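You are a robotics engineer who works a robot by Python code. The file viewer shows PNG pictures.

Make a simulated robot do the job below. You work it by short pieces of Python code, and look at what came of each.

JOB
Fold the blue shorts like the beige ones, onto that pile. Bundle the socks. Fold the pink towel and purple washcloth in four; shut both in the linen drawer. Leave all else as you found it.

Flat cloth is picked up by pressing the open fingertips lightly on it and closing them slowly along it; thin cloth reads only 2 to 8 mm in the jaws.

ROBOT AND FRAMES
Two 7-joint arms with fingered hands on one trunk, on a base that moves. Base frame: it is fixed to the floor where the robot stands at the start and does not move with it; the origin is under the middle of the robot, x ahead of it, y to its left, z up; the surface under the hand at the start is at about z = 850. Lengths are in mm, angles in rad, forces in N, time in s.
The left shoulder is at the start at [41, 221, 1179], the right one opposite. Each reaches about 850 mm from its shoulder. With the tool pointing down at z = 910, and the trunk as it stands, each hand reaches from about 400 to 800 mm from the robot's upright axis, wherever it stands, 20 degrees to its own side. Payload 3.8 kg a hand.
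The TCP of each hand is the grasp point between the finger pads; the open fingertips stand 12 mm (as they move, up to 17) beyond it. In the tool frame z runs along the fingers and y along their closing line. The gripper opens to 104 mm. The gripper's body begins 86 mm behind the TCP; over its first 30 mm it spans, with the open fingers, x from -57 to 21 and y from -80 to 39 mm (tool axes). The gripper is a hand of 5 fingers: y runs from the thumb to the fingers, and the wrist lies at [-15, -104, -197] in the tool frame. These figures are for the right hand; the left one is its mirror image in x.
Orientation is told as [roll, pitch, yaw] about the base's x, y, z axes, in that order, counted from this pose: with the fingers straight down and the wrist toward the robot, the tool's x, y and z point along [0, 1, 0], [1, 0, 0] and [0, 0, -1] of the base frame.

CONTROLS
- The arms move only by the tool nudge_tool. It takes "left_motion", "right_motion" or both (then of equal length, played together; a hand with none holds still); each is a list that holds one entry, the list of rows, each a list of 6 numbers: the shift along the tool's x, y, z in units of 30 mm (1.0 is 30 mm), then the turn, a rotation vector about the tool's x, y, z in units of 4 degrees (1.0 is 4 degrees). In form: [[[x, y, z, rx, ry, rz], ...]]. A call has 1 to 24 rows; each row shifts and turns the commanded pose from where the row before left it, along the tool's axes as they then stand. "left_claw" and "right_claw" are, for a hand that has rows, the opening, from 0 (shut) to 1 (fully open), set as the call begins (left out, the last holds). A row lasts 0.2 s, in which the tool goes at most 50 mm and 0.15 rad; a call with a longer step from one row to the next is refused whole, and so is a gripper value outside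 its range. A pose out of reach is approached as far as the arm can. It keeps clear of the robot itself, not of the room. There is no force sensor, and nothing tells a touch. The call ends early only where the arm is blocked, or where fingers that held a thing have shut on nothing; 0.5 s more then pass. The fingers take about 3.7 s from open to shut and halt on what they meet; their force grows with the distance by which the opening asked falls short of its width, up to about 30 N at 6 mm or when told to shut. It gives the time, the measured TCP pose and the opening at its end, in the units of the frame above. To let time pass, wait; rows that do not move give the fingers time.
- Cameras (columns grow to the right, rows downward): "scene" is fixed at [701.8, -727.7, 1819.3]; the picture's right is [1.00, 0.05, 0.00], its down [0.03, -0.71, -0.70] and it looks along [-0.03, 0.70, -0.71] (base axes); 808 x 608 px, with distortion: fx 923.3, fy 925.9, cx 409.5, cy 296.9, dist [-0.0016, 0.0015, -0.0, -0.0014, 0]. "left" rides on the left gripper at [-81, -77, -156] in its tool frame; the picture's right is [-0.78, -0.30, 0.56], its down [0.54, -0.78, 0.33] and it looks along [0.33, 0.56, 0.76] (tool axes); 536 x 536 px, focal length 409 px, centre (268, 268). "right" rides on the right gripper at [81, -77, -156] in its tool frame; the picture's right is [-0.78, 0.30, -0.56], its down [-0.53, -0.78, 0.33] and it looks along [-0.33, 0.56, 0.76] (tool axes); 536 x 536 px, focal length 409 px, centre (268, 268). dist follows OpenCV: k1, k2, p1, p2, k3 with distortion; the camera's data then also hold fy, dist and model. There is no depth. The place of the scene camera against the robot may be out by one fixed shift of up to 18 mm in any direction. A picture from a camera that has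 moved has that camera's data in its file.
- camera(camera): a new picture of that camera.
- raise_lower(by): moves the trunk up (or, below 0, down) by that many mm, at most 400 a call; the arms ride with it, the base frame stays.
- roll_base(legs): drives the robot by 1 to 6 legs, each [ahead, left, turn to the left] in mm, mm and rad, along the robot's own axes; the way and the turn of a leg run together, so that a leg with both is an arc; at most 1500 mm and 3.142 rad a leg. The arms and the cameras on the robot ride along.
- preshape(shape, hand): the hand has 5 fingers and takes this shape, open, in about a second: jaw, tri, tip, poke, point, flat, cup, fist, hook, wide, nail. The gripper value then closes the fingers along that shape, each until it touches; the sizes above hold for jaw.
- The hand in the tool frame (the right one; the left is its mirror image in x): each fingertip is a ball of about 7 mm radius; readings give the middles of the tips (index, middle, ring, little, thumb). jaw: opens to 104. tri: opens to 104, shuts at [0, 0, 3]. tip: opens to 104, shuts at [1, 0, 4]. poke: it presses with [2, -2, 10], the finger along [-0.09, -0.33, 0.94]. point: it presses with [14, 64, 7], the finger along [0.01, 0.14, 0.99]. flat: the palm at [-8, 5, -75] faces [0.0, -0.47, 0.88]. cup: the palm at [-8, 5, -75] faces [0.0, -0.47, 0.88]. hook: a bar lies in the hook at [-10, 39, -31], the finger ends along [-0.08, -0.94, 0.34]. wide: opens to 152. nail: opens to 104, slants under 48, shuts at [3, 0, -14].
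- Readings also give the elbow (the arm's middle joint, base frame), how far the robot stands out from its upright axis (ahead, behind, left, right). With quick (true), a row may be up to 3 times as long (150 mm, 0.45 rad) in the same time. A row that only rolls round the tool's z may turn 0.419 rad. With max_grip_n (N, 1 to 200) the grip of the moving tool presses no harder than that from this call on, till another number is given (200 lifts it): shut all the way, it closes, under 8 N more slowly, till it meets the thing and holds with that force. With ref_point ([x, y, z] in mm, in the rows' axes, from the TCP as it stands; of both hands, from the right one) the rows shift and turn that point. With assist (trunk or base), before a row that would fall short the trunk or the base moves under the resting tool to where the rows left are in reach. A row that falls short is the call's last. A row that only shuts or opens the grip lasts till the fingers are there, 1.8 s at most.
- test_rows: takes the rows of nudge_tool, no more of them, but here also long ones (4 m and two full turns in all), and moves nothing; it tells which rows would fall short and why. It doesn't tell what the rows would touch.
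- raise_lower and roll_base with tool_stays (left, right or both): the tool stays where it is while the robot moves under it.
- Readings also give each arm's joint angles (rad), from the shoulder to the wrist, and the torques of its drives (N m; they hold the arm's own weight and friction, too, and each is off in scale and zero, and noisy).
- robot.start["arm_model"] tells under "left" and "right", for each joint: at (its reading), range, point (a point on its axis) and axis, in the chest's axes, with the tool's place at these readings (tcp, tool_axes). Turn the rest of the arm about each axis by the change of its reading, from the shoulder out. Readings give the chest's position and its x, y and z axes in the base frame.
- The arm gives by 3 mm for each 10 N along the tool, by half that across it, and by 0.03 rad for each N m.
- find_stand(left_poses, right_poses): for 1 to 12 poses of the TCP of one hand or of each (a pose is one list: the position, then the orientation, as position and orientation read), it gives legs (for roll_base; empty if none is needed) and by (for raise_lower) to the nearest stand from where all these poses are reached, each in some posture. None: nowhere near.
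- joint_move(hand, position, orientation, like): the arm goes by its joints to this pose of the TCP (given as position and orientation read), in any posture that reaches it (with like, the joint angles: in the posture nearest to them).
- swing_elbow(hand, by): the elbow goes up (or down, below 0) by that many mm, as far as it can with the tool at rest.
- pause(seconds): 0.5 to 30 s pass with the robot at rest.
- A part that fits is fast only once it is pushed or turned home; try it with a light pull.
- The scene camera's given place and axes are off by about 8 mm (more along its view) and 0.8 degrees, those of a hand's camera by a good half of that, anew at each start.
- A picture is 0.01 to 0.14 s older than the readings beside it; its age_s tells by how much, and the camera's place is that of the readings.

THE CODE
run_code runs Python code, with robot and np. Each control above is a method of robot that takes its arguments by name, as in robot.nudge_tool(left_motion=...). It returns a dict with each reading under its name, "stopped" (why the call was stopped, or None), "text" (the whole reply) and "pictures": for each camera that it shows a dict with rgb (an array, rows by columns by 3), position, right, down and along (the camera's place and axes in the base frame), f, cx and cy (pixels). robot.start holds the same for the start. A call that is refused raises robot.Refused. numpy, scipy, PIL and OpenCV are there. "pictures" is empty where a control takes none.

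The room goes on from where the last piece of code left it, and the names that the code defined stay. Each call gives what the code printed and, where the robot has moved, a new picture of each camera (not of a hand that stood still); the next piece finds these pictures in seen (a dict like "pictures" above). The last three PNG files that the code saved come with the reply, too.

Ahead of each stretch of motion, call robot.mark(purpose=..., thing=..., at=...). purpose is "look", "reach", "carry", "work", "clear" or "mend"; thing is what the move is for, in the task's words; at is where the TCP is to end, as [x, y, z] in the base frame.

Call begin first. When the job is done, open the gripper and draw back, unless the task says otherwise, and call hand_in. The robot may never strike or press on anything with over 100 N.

Request:
begin()

```text
The code runs in /workdir/runs/start0.
t: 0.0
left_position: [428.7, 366.7, 1011.0]
left_orientation: [0.002, 0.003, 0.005]
left_finger_gap: 103.7
left_shape: jaw
left_fingertips: [[-6.1, 58.0, 3.7], [10.6, 59.2, 3.1], [28.4, 60.7, -0.5], [43.0, 56.8, -18.5], [0.0, -59.8, 1.5]]
left_joint angles: [0.213, 0.798, 0.375, 2.232, 0.876, -1.744, 0.244]
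left_joint torques: [8.29, 8.56, 5.73, 2.53, -0.07, 0.81, 0.02]
left_elbow: [89.0, 437.9, 986.1]
right_position: [486.1, 11.9, 1023.4]
right_orientation: [0.005, -0.004, 0.002]
right_finger_gap: 103.7
right_shape: jaw
right_fingertips: [[5.6, 57.6, 2.6], [-10.6, 59.4, 4.2], [-28.1, 59.0, -0.1], [-42.7, 56.6, -19.2], [0.2, -58.9, 2.1]]
right_joint angles: [1.52, 0.433, -1.293, 1.92, 0.853, -1.695, 1.335]
right_joint torques: [13.94, -0.22, 7.29, 0.94, -0.84, 0.24, -0.02]
right_elbow: [315.9, -317.8, 1143.0]
trunk travel left (down, up): [-255.0, 202.0]
robot x, y, heading: [-1.8, 1.2, 0.002]
stands out: [560.0, 330.0, 510.0, 380.0]
chest position: [1.6, 0.2, 1182.7]
chest axes: [[0.9941, 0.0, -0.1081], [0.0, 1.0, -0.0001], [0.1081, 0.0001, 0.9941]]
at 0 s; pictures: scene, right, left
```

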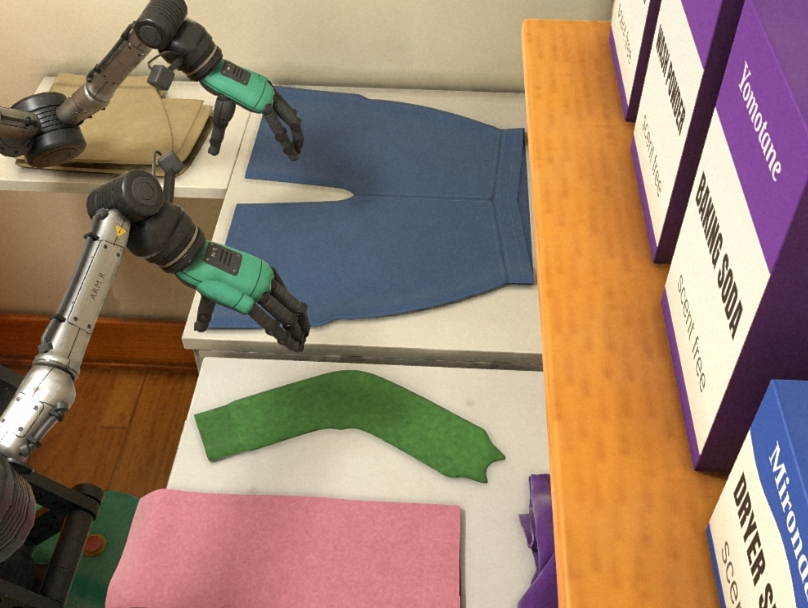

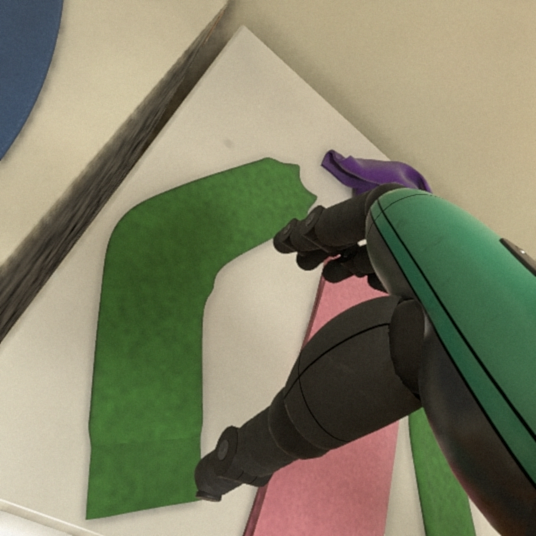

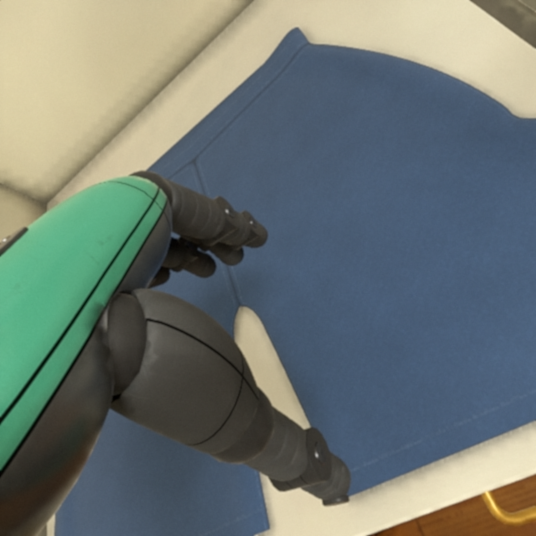

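```python
import numpy as np, cv2, json
from PIL import Image
s=robot.start
print([k for k in s.keys()])
print(s['text'])
print(s['arm_model'])
for k,p in s['pictures'].items():
    print(k,{a:(b if a!='rgb' else b.shape) for a,b in p.items()})
im=s['pictures']['scene']['rgb']
Image.fromarray(im).resize((1616,1216),Image.LANCZOS).save('scene2.png')
import os; print(os.getcwd(), os.listdir('.'))
```

```text
['stopped', 'text', 't', 'left_position', 'left_orientation', 'left_finger_gap', 'left_shape', 'left_fingertips', 'left_joint angles', 'left_joint torques', 'left_elbow', 'right_position', 'right_orientation', 'right_finger_gap', 'right_shape', 'right_fingertips', 'right_joint angles', 'right_joint torques', 'right_elbow', 'trunk travel left (down, up)', 'robot x, y, heading', 'stands out', 'chest position', 'chest axes', 'pictures', 'arm_model']
t: 0.0
left_position: [428.7, 366.7, 1011.0]
left_orientation: [0.002, 0.003, 0.005]
left_finger_gap: 103.7
left_shape: jaw
left_fingertips: [[-6.1, 58.0, 3.7], [10.6, 59.2, 3.1], [28.4, 60.7, -0.5], [43.0, 56.8, -18.5], [0.0, -59.8, 1.5]]
left_joint angles: [0.213, 0.798, 0.375, 2.232, 0.876, -1.744, 0.244]
left_joint torques: [8.29, 8.56, 5.73, 2.53, -0.07, 0.81, 0.02]
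left_elbow: [89.0, 437.9, 986.1]
right_position: [486.1, 11.9, 1023.4]
right_orientation: [0.005, -0.004, 0.002]
right_finger_gap: 103.7
right_shape: jaw
right_fingertips: [[5.6, 57.6, 2.6], [-10.6, 59.4, 4.2], [-28.1, 59.0, -0.1], [-42.7, 56.6, -19.2], [0.2, -58.9, 2.1]]
right_joint angles: [1.52, 0.433, -1.293, 1.92, 0.853, -1.695, 1.335]
right_joint torques: [13.94, -0.22, 7.29, 0.94, -0.84, 0.24, -0.02]
right_elbow: [315.9, -317.8, 1143.0]
trunk travel left (down, up): [-255.0, 202.0]
robot x, y, heading: [-1.8, 1.2, 0.002]
stands out: [560.0, 330.0, 510.0, 380.0]
chest position: [1.6, 0.2, 1182.7]
chest axes: [[0.9941, 0.0, -0.1081], [0.0, 1.0, -0.0001], [0.1081, 0.0001, 0.9941]]
{'left': {'at': [0.21258, 0.79692, 0.37542, 2.2321, 0.87633, -1.74323, 0.24522], 'range': [[-1.15192, 2.96706], [-0.40143, 2.56563], [-2.56563, 2.56563], [0.03491, 2.51327], [-2.86234, 2.86234], [-2.00713, 2.00713], [-3.00197, 3.00197]], 'point': [[39.7, 152.0, 0.2], [39.7, 221.0, 0.3], [52.6, 283.7, -59.6], [108.1, 437.5, -185.8], [188.2, 433.9, -112.0], [318.4, 381.1, 61.2], [355.9, 381.3, 21.0]], 'axis': [[0.0, -1.0, -0.0001], [0.9775, 0.0, 0.2111], [-0.1475, -0.7153, 0.6831], [0.4989, -0.6502, -0.573], [-0.5834, 0.237, -0.7768], [-0.1732, -0.9708, -0.1662], [-0.6817, -0.0036, 0.7316]], 'slides': [False, False, False, False, False, False, False], 'tcp': [442.8, 366.8, -124.1], 'tool_axes': [[-0.0046, 1.0, 0.0007], [0.9946, 0.0044, 0.1041], [0.1041, 0.0012, -0.9946]]}, 'right': {'at': [1.51948, 0.43232, -1.29346, 1.91951, 0.85382, -1.69454, 1.33588], 'range': [[-1.15192, 2.96706], [-0.40143, 2.56563], [-2.56563, 2.56563], [0.03491, 2.51327], [-2.86234, 2.86234], [-2.00713, 2.00713], [-3.00197, 3.00197]], 'point': [[39.7, -152.2, 0.2], [39.7, -221.2, 0.2], [119.2, -257.9, -3.9], [316.8, -317.7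, -5.9], [354.8, -219.4, 22.0], [373.0, -4.4, 78.5], [410.8, -4.1, 38.6]], 'axis': [[0.0, -1.0, -0.0001], [-0.0511, 0.0001, -0.9987], [0.9068, -0.4189, -0.0465], [-0.0654, -0.2486, 0.9664], [0.0815, 0.9639, 0.2535], [0.7068, -0.2352, 0.6672], [0.6873, 0.0049, -0.7264]], 'slides': [False, False, False, False, False, False, False], 'tcp': [498.8, 11.8, -105.7], 'tool_axes': [[-0.0016, 1.0, 0.0052], [0.9937, 0.001, 0.1118], [0.1118, 0.0054, -0.9937]]}}
scene {'position': array([ 701.8, -727.7, 1819.3]), 'right': array([0.9988, 0.0484, 0.    ]), 'down': array([ 0.0346, -0.714 , -0.6993]), 'along': array([-0.0339,  0.6985, -0.7148]), 'f': 923.3, 'cx': 409.5, 'cy': 296.9, 'fy': 925.9, 'dist': array([-0.0016,  0.0015, -0.    , -0.0014,  0.    ]), 'model': 'radial', 'age_s': 0.053, 'rgb': (608, 808, 3)}
right {'position': array([ 407.7,   92.3, 1179.5]), 'right': array([ 0.2945, -0.7788,  0.5537]), 'down': array([-0.7752, -0.5336, -0.3382]), 'along': array([ 0.5588, -0.3296, -0.7609]), 'f': 409.1, 'cx': 268.0, 'cy': 268.0, 'age_s': 0.026, 'rgb': (536, 536, 3)}
left {'position': array([ 352.7,  284.4, 1167.6]), 'right': array([-0.2951, -0.7765, -0.5566]), 'down': array([-0.7803,  0.5321, -0.3288]), 'along': array([ 0.5515,  0.3373, -0.7629]), 'f': 409.1, 'cx': 268.0, 'cy': 268.0, 'age_s': 0.049, 'rgb': (536, 536, 3)}
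/workdir/runs/start0 ['now.json', '.link', 'scene2.png', '.new', '.mark', '.shown', 'printed.txt', 'pics']
at 0 s; pictures: scene2.png
```

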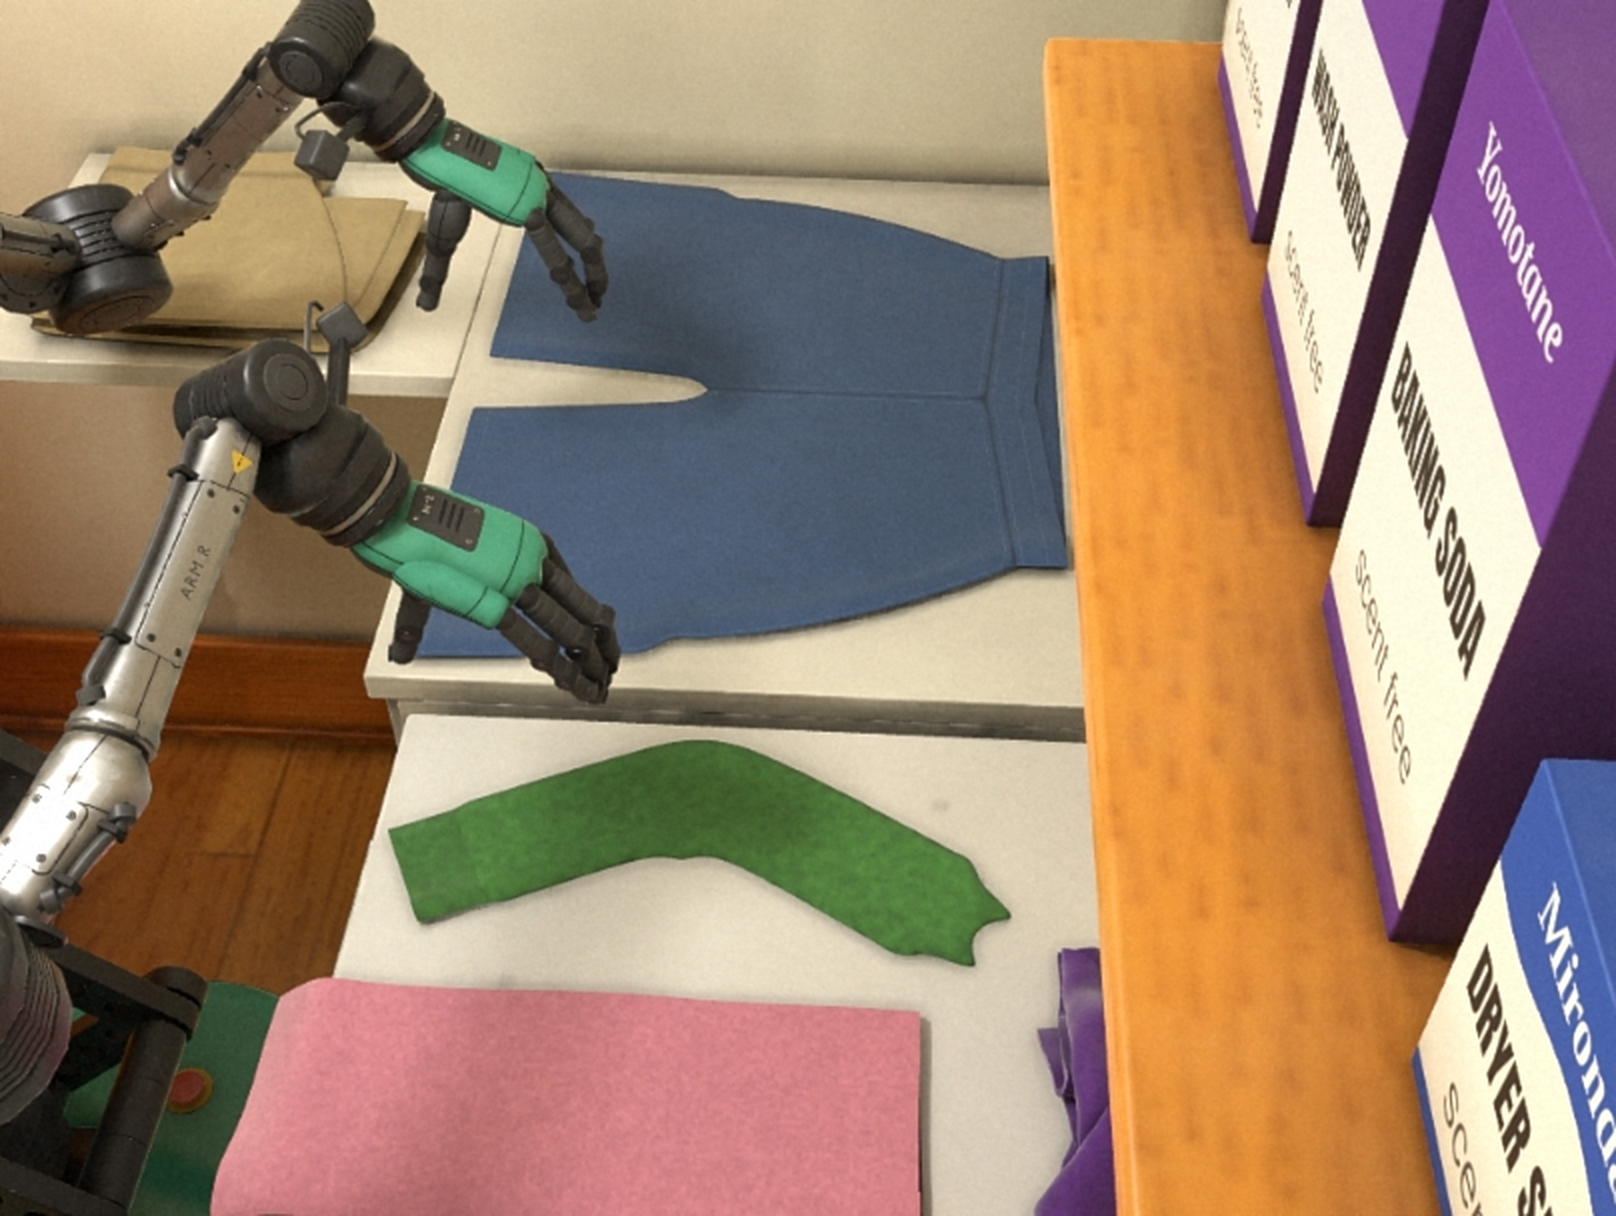

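```python
from scipy.spatial.transform import Rotation as Rot
def proj(p,P):
    P=np.asarray(P,float); d=P-p['position']
    x=d@p['right']; y=d@p['down']; z=d@p['along']
    return np.stack([p['cx']+p['f']*x/z, p['cy']+p.get('fy',p['f'])*y/z],-1), z
def ray(p,u,v):
    d=p['along']+p['right']*(u-p['cx'])/p['f']+p['down']*(v-p['cy'])/p.get('fy',p['f'])
    return d/np.linalg.norm(d)
def bp(p,u,v,z=850):
    d=ray(p,u,v); t=(z-p['position'][2])/d[2]
    return np.round(p['position']+t*d,1)
def tri(obs):
    A=np.zeros((3,3));b=np.zeros(3)
    for p,u,v in obs:
        d=ray(p,u,v);M=np.eye(3)-np.outer(d,d);A+=M;b+=M@p['position']
    X=np.linalg.solve(A,b)
    err=[np.linalg.norm((np.eye(3)-np.outer(ray(p,u,v),ray(p,u,v)))@(X-p['position'])) for p,u,v in obs]
    return np.round(X,1),np.round(err,1)
def ortho(p,xr,yr,z=850,s=1.0,grid=50,name=None):
    # picture up = +x, picture left = +y
    xs=np.arange(xr[1],xr[0],-1/s); ys=np.arange(yr[1],yr[0],-1/s)
    X,Y=np.meshgrid(xs,ys,indexing='ij')
    uv,zz=proj(p,np.stack([X,Y,np.full_like(X,z)],-1))
    uv[zz<=1]=-1000
    o=cv2.remap(p['rgb'],uv[...,0].astype(np.float32),uv[...,1].astype(np.float32),cv2.INTER_CUBIC)
    o=np.ascontiguousarray(o)
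    if grid:
        g=o.copy()
        for x in range(int(np.ceil(xr[0]/grid))*grid,int(xr[1])+1,grid):
            r=int(round((xr[1]-x)*s)); cv2.line(g,(0,r),(o.shape[1],r),(255,255,0),1)
        for y in range(int(np.ceil(yr[0]/grid))*grid,int(yr[1])+1,grid):
            c=int(round((yr[1]-y)*s)); cv2.line(g,(c,0),(c,o.shape[0]),(255,255,0),1)
        o=cv2.addWeighted(o,0.72,g,0.28,0)
        for x in range(int(np.ceil(xr[0]/grid))*grid,int(xr[1])+1,grid):
            r=int(round((xr[1]-x)*s)); cv2.putText(o,str(x),(2,r-2),0,0.4,(255,0,0),1)
        for y in range(int(np.ceil(yr[0]/grid))*grid,int(yr[1])+1,grid):
            c=int(round((yr[1]-y)*s)); cv2.putText(o,str(y),(c+2,12),0,0.4,(255,0,0),1)
    if name: Image.fromarray(o).save(name)
    return o
P0=s['pictures']
ortho(P0['scene'],(50,1000),(-400,850),850,1.2,name='o_scene.png')
ortho(P0['right'],(300,1150),(-600,300),850,1.2,name='o_right.png')
ortho(P0['left'],(300,1150),(0,900),850,1.2,name='o_left.png');
```

```text
at 0 s; pictures: o_scene.png, o_right.png, o_left.png
```

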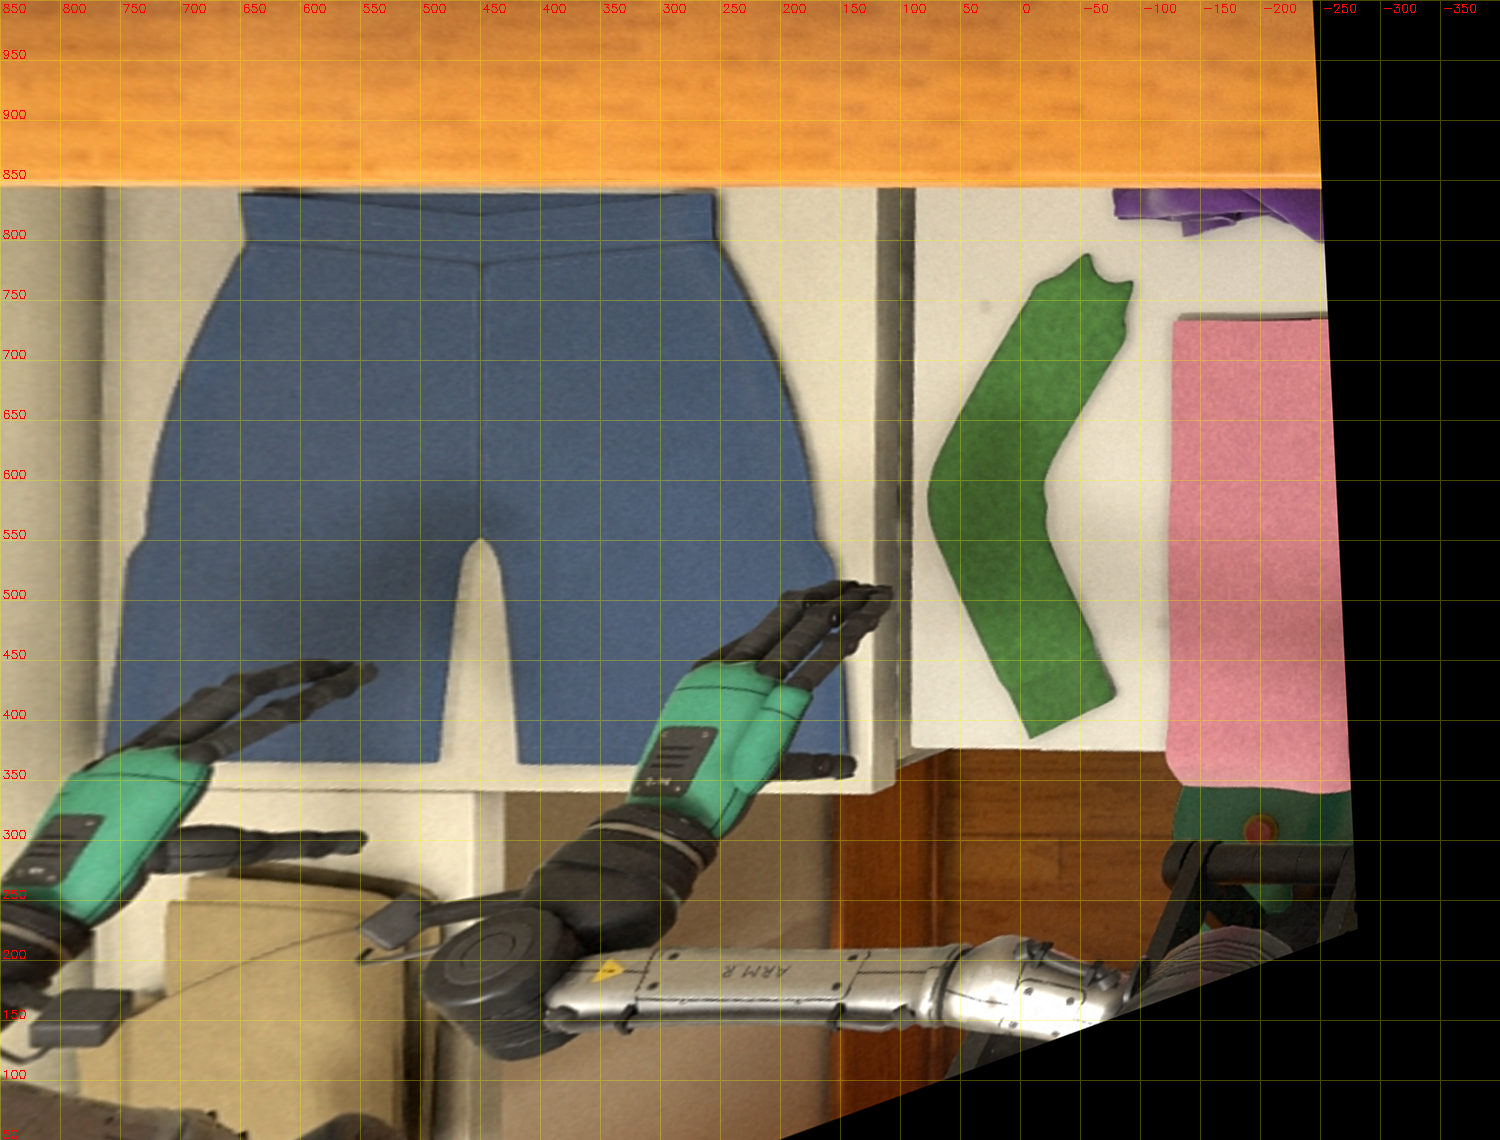

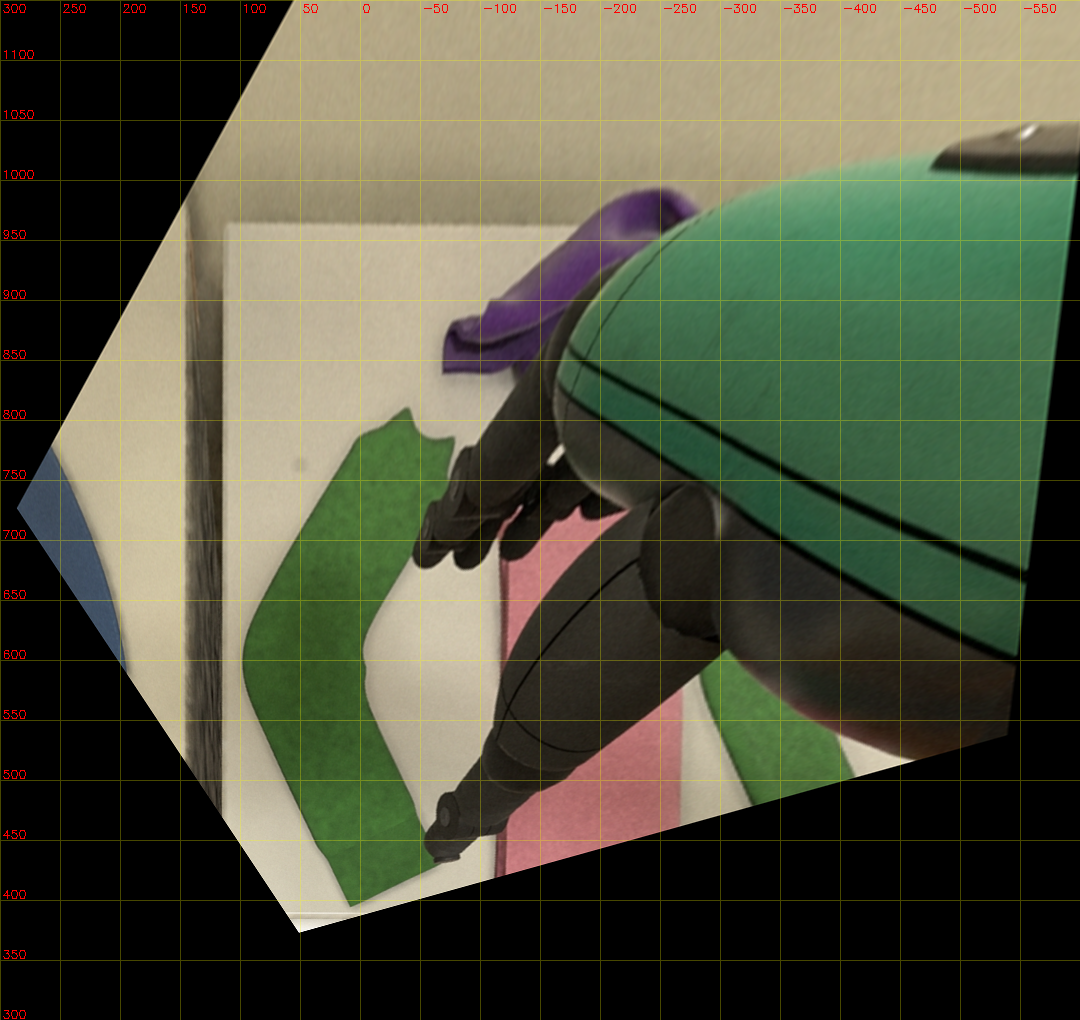

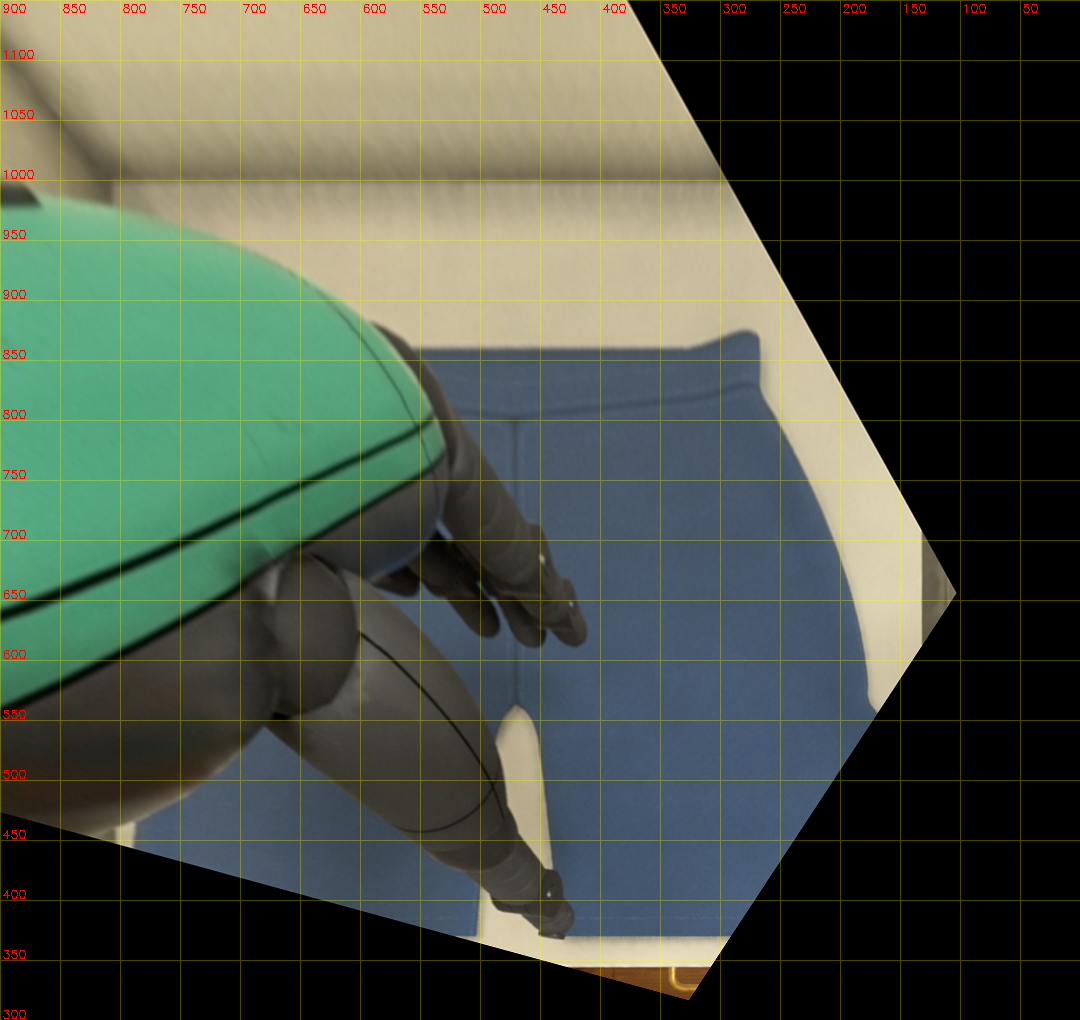

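```python
import time
def avg(cam,n=6):
    ps=[robot.camera(camera=cam)['pictures'][cam] for i in range(n)]
    p=dict(ps[-1]); p['rgb']=np.clip(np.mean([q['rgb'].astype(float) for q in ps],0),0,255).astype(np.uint8); return p
def crop(p,u0,v0,u1,v1,k=4,name='crop.png',ticks=20,gain=None):
    a=p['rgb'][v0:v1,u0:u1]
    if gain: a=np.clip(255*(a/255.)**gain,0,255).astype(np.uint8)
    o=np.array(Image.fromarray(a).resize(((u1-u0)*k,(v1-v0)*k),Image.BICUBIC))
    if ticks:
        for u in range(int(np.ceil(u0/ticks))*ticks,u1,ticks):
            c=int((u-u0+.5)*k); cv2.line(o,(c,0),(c,8),(255,0,0),1); cv2.putText(o,str(u),(c-10,20),0,0.4,(255,0,0),1)
        for v in range(int(np.ceil(v0/ticks))*ticks,v1,ticks):
            r=int((v-v0+.5)*k); cv2.line(o,(0,r),(8,r),(255,0,0),1); cv2.putText(o,str(v),(10,r+4),0,0.4,(255,0,0),1)
    Image.fromarray(o).save(name); return o
t0=time.time()
S0=avg('scene'); L0=avg('left'); R0=avg('right')
print(time.time()-t0)
crop(S0,0,50,280,220,6,'c1.png');
crop(S0,80,440,580,608,3,'c2.png');
crop(R0,200,120,536,536,3,'c3.png');
```

```text
7.19803524017334
at 0 s; pictures: c1.png, c2.png, c3.png
```

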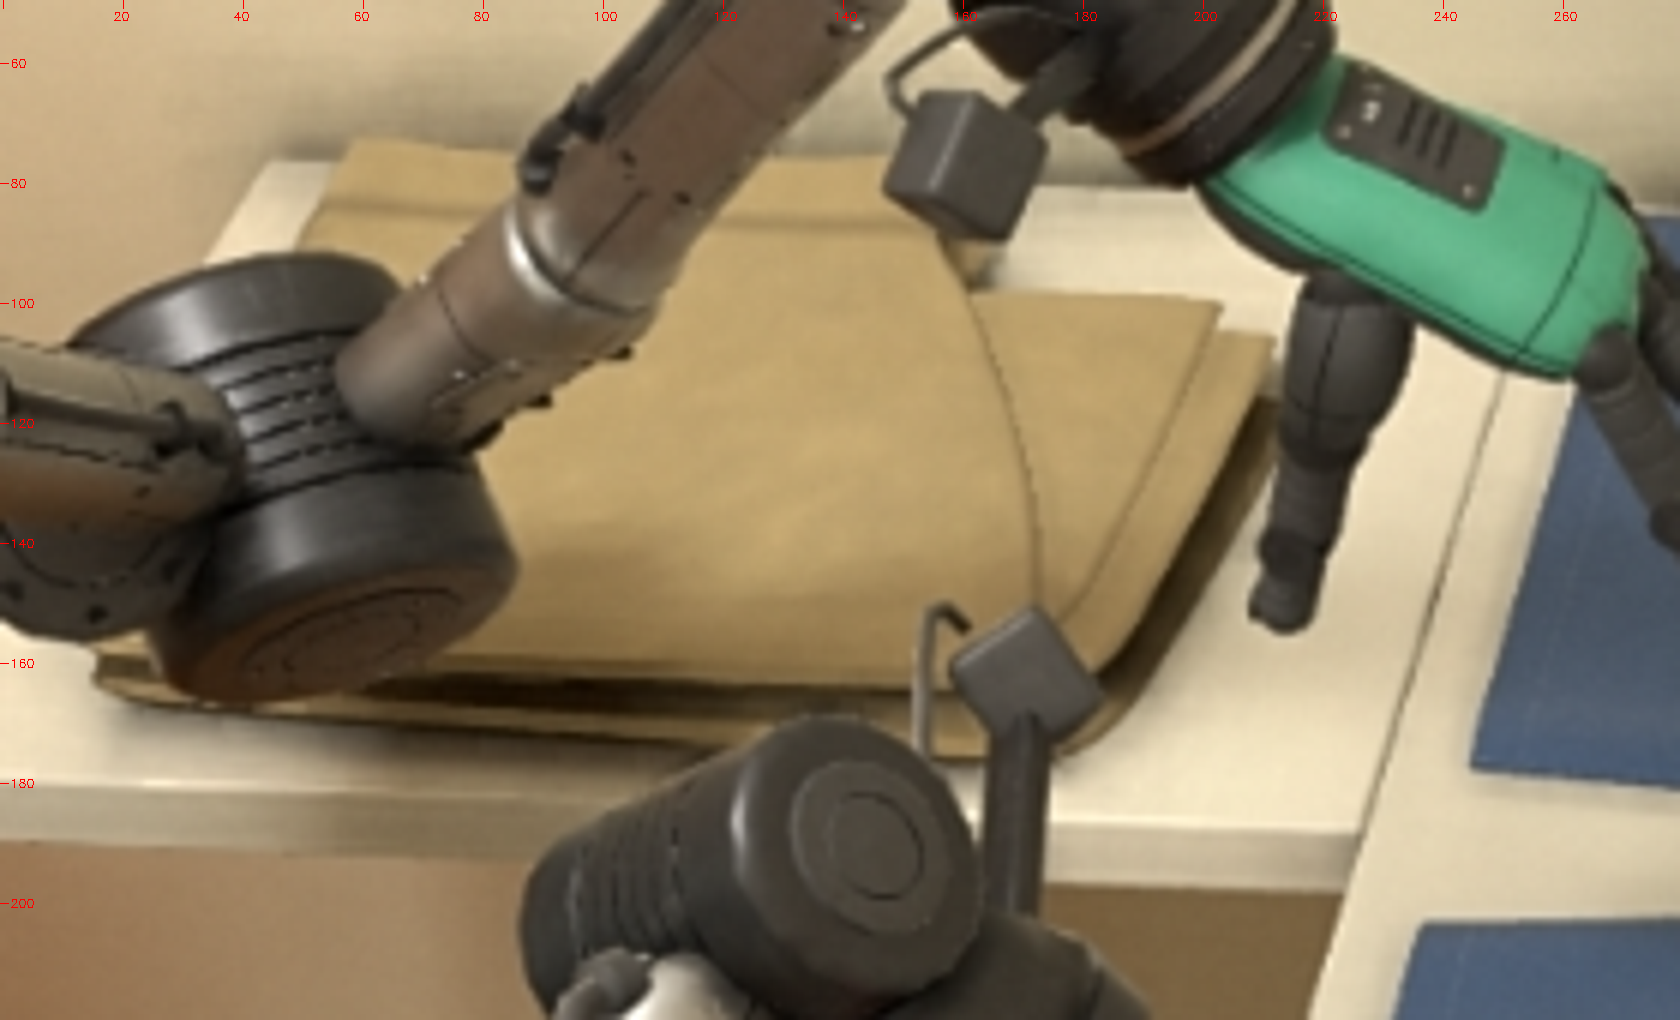

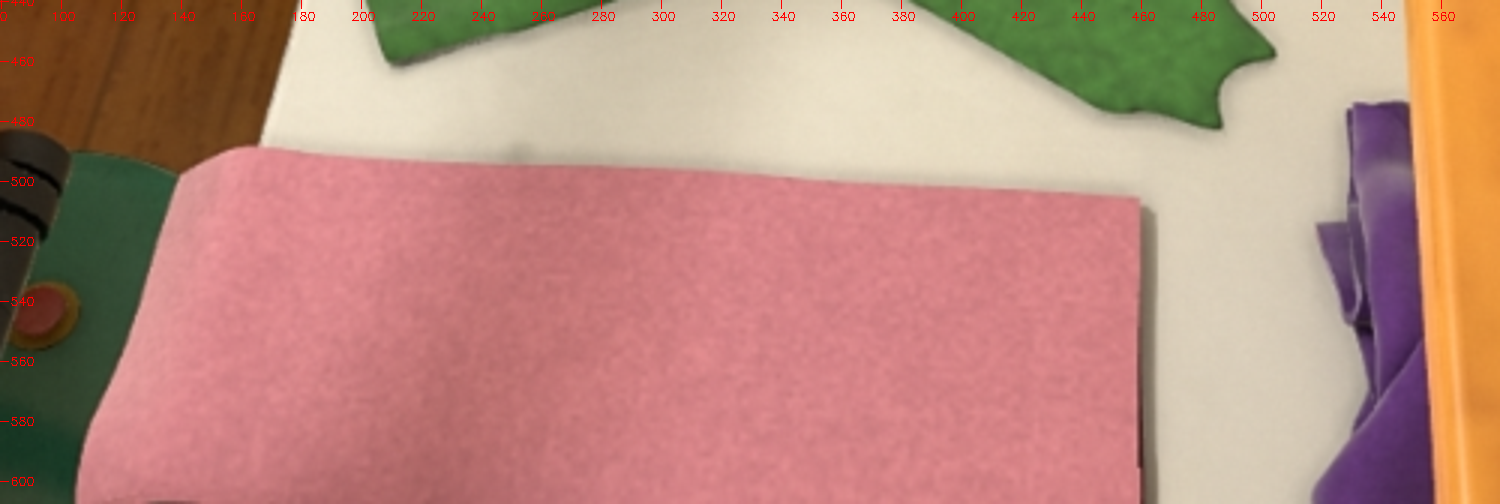

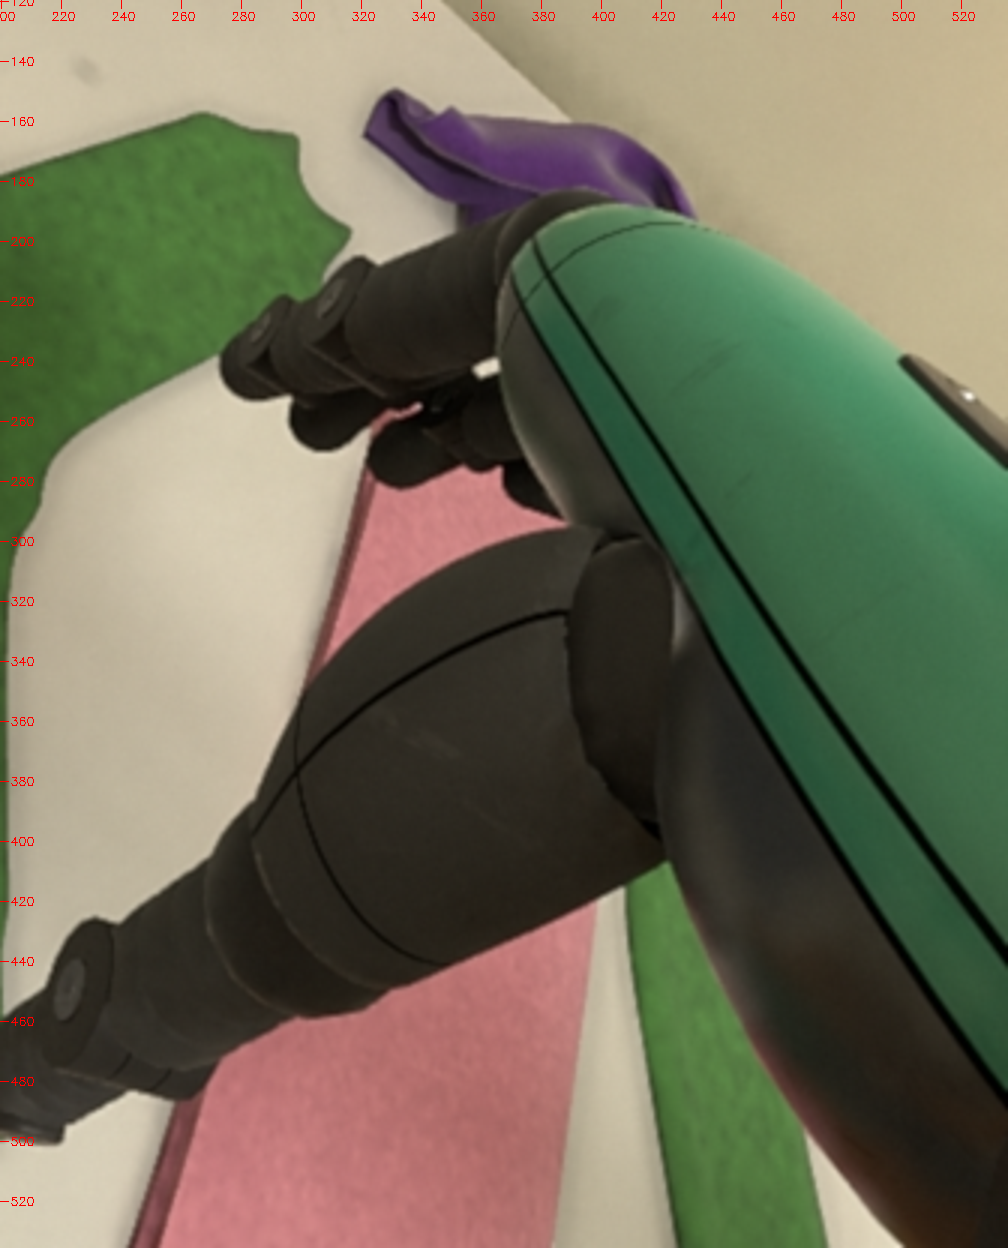

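```python
R0m=np.array([[0,1,0],[1,0,0],[0,0,-1]],float).T
def Rof(o): return Rot.from_euler('xyz',o).as_matrix()@R0m
def oof(R): return Rot.from_matrix(R@R0m.T).as_euler('xyz')
for lp in ([850,660,860,0,0,0.3],[850,660,860,0,-0.4,0.3],[850,470,860,0,0,0],[850,280,860,0,0,0],[380,780,860,0,0,0.8],[900,0,860,0,0,0]):
    r=robot.find_stand(left_poses=[lp]); print(lp,r['text'])
for rp in ([850,280,860,0,0,0.3],[380,170,860,0,0,0.8],[380,780,860,0,0,1.3],[880,-150,860,0,0,0],[850,660,860,0,-0.4,0.8]):
    r=robot.find_stand(right_poses=[rp]); print(rp,r['text'])
print(r.keys())
r=robot.test_rows(left_motion=[[[ (660-366.7)/30,(850-428.7)/30,(1011-860)/30,0,0,0]]]); print(r['text'],r.keys())
```

```text
[850, 660, 860, 0, 0, 0.3] legs: None
by: None
[850, 660, 860, 0, -0.4, 0.3] legs: None
by: None
[850, 470, 860, 0, 0, 0] legs: None
by: None
[850, 280, 860, 0, 0, 0] legs: [[0.0, 0.0, -0.524]]
by: -200.0
[380, 780, 860, 0, 0, 0.8] legs: []
by: -100.0
[900, 0, 860, 0, 0, 0] legs: [[0.0, 0.0, -1.047]]
by: -200.0
[850, 280, 860, 0, 0, 0.3] legs: [[0.0, 0.0, 1.047]]
by: -200.0
[380, 170, 860, 0, 0, 0.8] legs: []
by: 0.0
[380, 780, 860, 0, 0, 1.3] legs: [[0.0, 0.0, 1.571]]
by: -200.0
[880, -150, 860, 0, 0, 0] legs: [[0.0, 0.0, 0.524]]
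by: -200.0
[850, 660, 860, 0, -0.4, 0.8] legs: None
by: None
dict_keys(['stopped', 'text', 'legs', 'by', 'pictures'])
left hand would fall short: row 1 (row 1: the arm is stretched; short by 227.0 mm and 0.0 rad; no clear posture reaches the last pose from here; it does with the base 212.0 mm ahead and 212.0 to the left; with assist the robot looks for a place from which the rows are in reach)
left fingertips at the last pose, as now bent (base frame): [[906.0, 656.0, 856.0], [907.0, 673.0, 855.0], [908.0, 690.0, 859.0], [905.0, 705.0, 878.0], [789.0, 662.0, 857.0]] dict_keys(['stopped', 'text', 'left hand would fall short', 'left fingertips at the last pose, as now bent (base frame)', 'pictures'])
at 0 s; pictures: scene
```

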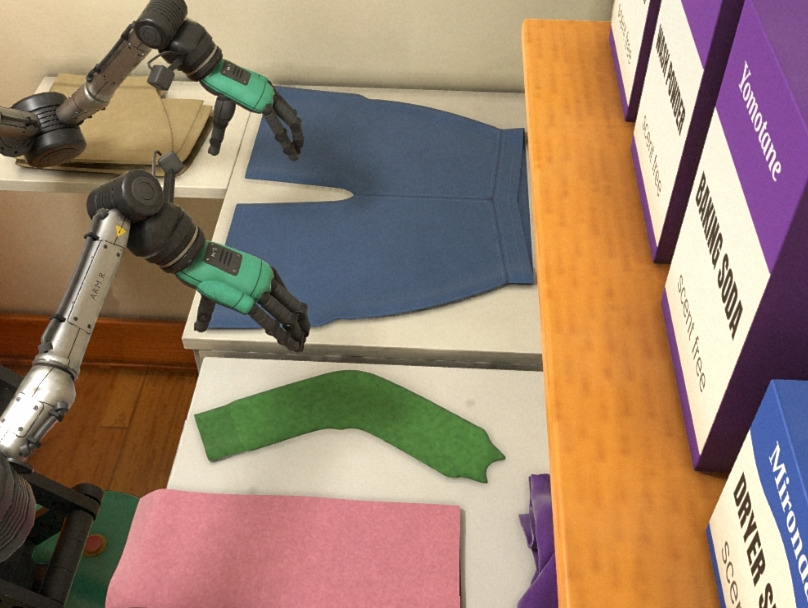

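```python
cur={k:s[k] for k in s if k not in('pictures','text')}
def row_to(p0,R0,p1,R1):
    d=R0.T@(np.asarray(p1,float)-p0); rv=Rot.from_matrix(R0.T@R1).as_rotvec()
    return list(d/30)+list(np.degrees(rv)/4)
def test_pose(h,p,o):
    p0=np.array(cur[h+'_position']);R0=Rof(cur[h+'_orientation'])
    r=robot.test_rows(**{h+'_motion':[[row_to(p0,R0,p,Rof(o))]]})
    return r['text'].split('\n')[0]
for x in (700,740,780,820,860,900,940):
    print(x,test_pose('left',[x,236,860],[0,0,0]))
for x in (800,840,880,920,960,1000):
    print(x,test_pose('left',[x,236,860],[0,-0.5,0]))
for lp in ([0,-1300,860,0,0,-1.57],[700,-900,860,0,0,0],[800,470,860,0,0,0],[750,660,860,0,0,0.3],[700,660,860,0,0,0.3],[140,650,900,0,0,1.57],[-1200,0,860,0,0,3.1]):
    r=robot.find_stand(left_poses=[lp]); print(lp,r['text'])
```

```text
700 every row is in reach
740 every row is in reach
780 left hand would fall short: row 1 (row 1: the arm is stretched; short by 26.0 mm and 0.0 rad; the last pose is in reach with the trunk moved by -150.0 mm; with assist the robot looks for a place from which the rows are in reach)
820 left hand would fall short: row 1 (row 1: the arm is stretched; short by 68.0 mm and 0.0 rad; the last pose is in reach with the trunk moved by -150.0 mm; with assist the robot looks for a place from which the rows are in reach)
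860 left hand would fall short: row 1 (row 1: the arm is stretched; short by 111.0 mm and 0.0 rad; no clear posture reaches the last pose from here; it does with the base 100.0 mm ahead and 0.0 to the left and the trunk moved by -150.0; with assist the robot looks for a place from which the rows are in reach)
900 left hand would fall short: row 1 (row 1: the arm is stretched; short by 152.0 mm and 0.0 rad; no clear posture reaches the last pose from here; it does with the base 200.0 mm ahead and 0.0 to the left; with assist the robot looks for a place from which the rows are in reach)
940 left hand would fall short: row 1 (row 1: the arm is stretched; short by 194.0 mm and 0.0 rad; no clear posture reaches the last pose from here; it does with the base 200.0 mm ahead and 0.0 to the left and the trunk moved by -150.0; with assist the robot looks for a place from which the rows are in reach)
800 every row is in reach
840 left hand would fall short: row 1 (row 1: the arm is stretched; short by 23.0 mm and 0.017 rad; the last pose is in reach with the trunk moved by -150.0 mm; with assist the robot looks for a place from which the rows are in reach)
880 left hand would fall short: row 1 (row 1: the arm is stretched; short by 68.0 mm and 0.07 rad; the last pose is in reach with the trunk moved by -200.0 mm; with assist the robot looks for a place from which the rows are in reach)
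920 left hand would fall short: row 1 (row 1: the arm is stretched; short by 112.0 mm and 0.105 rad; the last pose is in reach with the trunk moved by -200.0 mm; with assist the robot looks for a place from which the rows are in reach)
960 left hand would fall short: row 1 (row 1: the arm is stretched; short by 155.0 mm and 0.14 rad; no clear posture reaches the last pose from here; it does with the base 100.0 mm ahead and 0.0 to the left and the trunk moved by -150.0; with assist the robot looks for a place from which the rows are in reach)
1000 left hand would fall short: row 1 (row 1: the arm is stretched; short by 199.0 mm and 0.175 rad; no clear posture reaches the last pose from here; it does with the base 200.0 mm ahead and 0.0 to the left and the trunk moved by -150.0; with assist the robot looks for a place from which the rows are in reach)
[0, -1300, 860, 0, 0, -1.57] legs: [[75.0, -600.0, 0.0], [0.0, 0.0, -1.571]]
by: -200.0
[700, -900, 860, 0, 0, 0] legs: [[75.0, -600.0, 0.0], [0.0, 0.0, -1.047]]
by: 0.0
[800, 470, 860, 0, 0, 0] legs: None
by: None
[750, 660, 860, 0, 0, 0.3] legs: None
by: None
[700, 660, 860, 0, 0, 0.3] legs: None
by: None
[140, 650, 900, 0, 0, 1.57] legs: []
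by: 0.0
[-1200, 0, 860, 0, 0, 3.1] legs: [[-675.0, -150.0, 0.0]]
by: 0.0
at 0 s; pictures: scene
```

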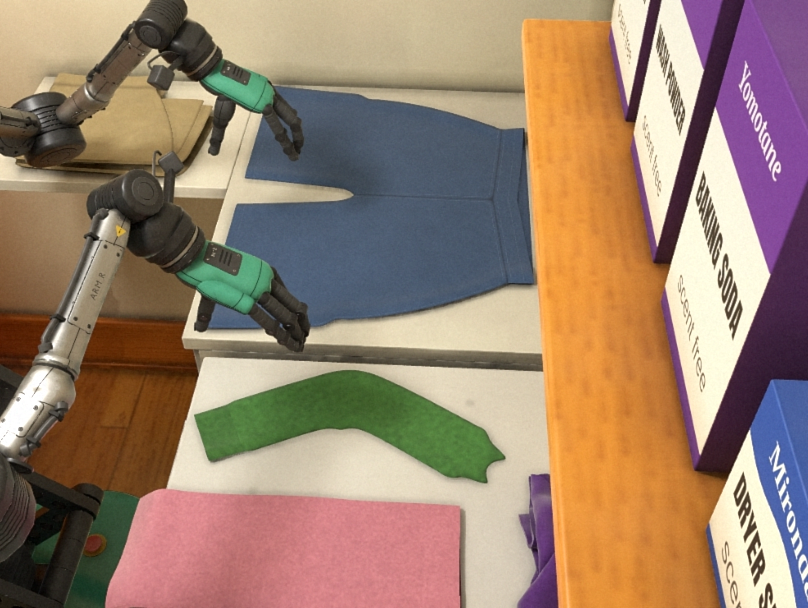

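```python
def fs(l=None,r=None):
    k={}
    if l: k['left_poses']=l
    if r: k['right_poses']=r
    t=robot.find_stand(**k); return t['legs'],t['by']
for y in (300,400,500,600,700):
    print('L',y,[(x,fs(l=[[x,y,860,0,0,0.3]])) for x in (550,650,700,750,800)])
for y in (300,500,700):
    print('Lt',y,[(x,fs(l=[[x,y,860,0,-0.6,0.3]])) for x in (700,750,800,850,900)])
for y in (300,500,700):
    print('R',y,[(x,fs(r=[[x,y,860,0,-0.4,0.7]])) for x in (550,650,700,750,800)])
```

```text
L 300 [(550, ([], 0.0)), (650, ([], -100.0)), (700, ([], -200.0)), (750, ([[0.0, 0.0, -0.262]], -200.0)), (800, ([[0.0, 0.0, -0.524]], -200.0))]
L 400 [(550, ([], 0.0)), (650, ([], -100.0)), (700, ([[0.0, 0.0, -0.262]], -100.0)), (750, ([[0.0, 0.0, -0.524]], -200.0)), (800, ([[0.0, 0.0, -0.524]], -200.0))]
L 500 [(550, ([], 0.0)), (650, ([[0.0, 0.0, -0.262]], -200.0)), (700, ([[0.0, 0.0, -0.262]], -200.0)), (750, ([[0.0, 0.0, -0.262]], -200.0)), (800, (None, None))]
L 600 [(550, ([], -200.0)), (650, ([], -200.0)), (700, ([[0.0, 0.0, -0.262]], -200.0)), (750, (None, None)), (800, (None, None))]
L 700 [(550, ([], -200.0)), (650, (None, None)), (700, (None, None)), (750, (None, None)), (800, (None, None))]
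Lt 300 [(700, ([], -100.0)), (750, ([], -100.0)), (800, ([], -200.0)), (850, ([[0.0, 0.0, -0.262]], -200.0)), (900, ([[0.0, 0.0, -0.524]], -200.0))]
Lt 500 [(700, ([], -100.0)), (750, ([], -200.0)), (800, ([[0.0, 0.0, -0.262]], -200.0)), (850, ([[0.0, 0.0, -0.262]], -200.0)), (900, ([[0.0, 0.0, -0.524]], -200.0))]
Lt 700 [(700, ([], -200.0)), (750, (None, None)), (800, (None, None)), (850, (None, None)), (900, (None, None))]
R 300 [(550, ([], -200.0)), (650, ([[0.0, 0.0, 0.524]], -100.0)), (700, ([[0.0, 0.0, 0.524]], -200.0)), (750, ([[0.0, 0.0, 0.524]], -200.0)), (800, ([[0.0, 0.0, 1.047]], -100.0))]
R 500 [(550, ([[0.0, 0.0, 1.047]], -100.0)), (650, ([[0.0, 0.0, 1.047]], -200.0)), (700, ([[0.0, 0.0, 1.047]], -200.0)), (750, ([[0.0, 0.0, 1.571]], -200.0)), (800, ([[0.0, 0.0, 1.571]], -200.0))]
R 700 [(550, ([[0.0, 0.0, 1.571]], -200.0)), (650, ([[0.0, 0.0, 1.571]], -200.0)), (700, ([[0.0, 0.0, 1.571]], -200.0)), (750, (None, None)), (800, (None, None))]
at 0 s; pictures: scene
```

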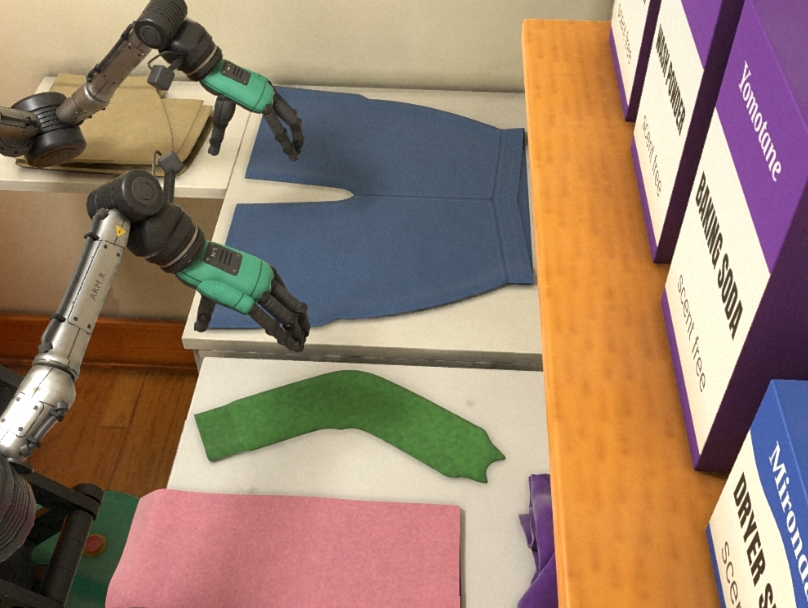

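```python
crop(S0,0,300,260,608,4,'c1.png',gain=0.55);
def tips(h,r=None):
    r=r or cur
    return np.array(r[h+'_position'])+np.array(r[h+'_fingertips'])@Rof(r[h+'_orientation']).T
for h in ('left','right'):
    print(h,np.round(proj(S0,tips(h))[0],1).tolist())
crop(S0,180,260,340,370,8,'c2.png',ticks=10,gain=0.6);
crop(S0,180,90,340,200,8,'c3.png',ticks=10,gain=0.6);
```

```text
left [[298.5, 148.1], [300.7, 140.9], [303.0, 131.7], [300.6, 115.7], [218.9, 142.0]]
right [[306.9, 314.3], [306.8, 325.3], [304.3, 334.0], [299.2, 332.3], [208.7, 314.3]]
at 0 s; pictures: c1.png, c2.png, c3.png
```

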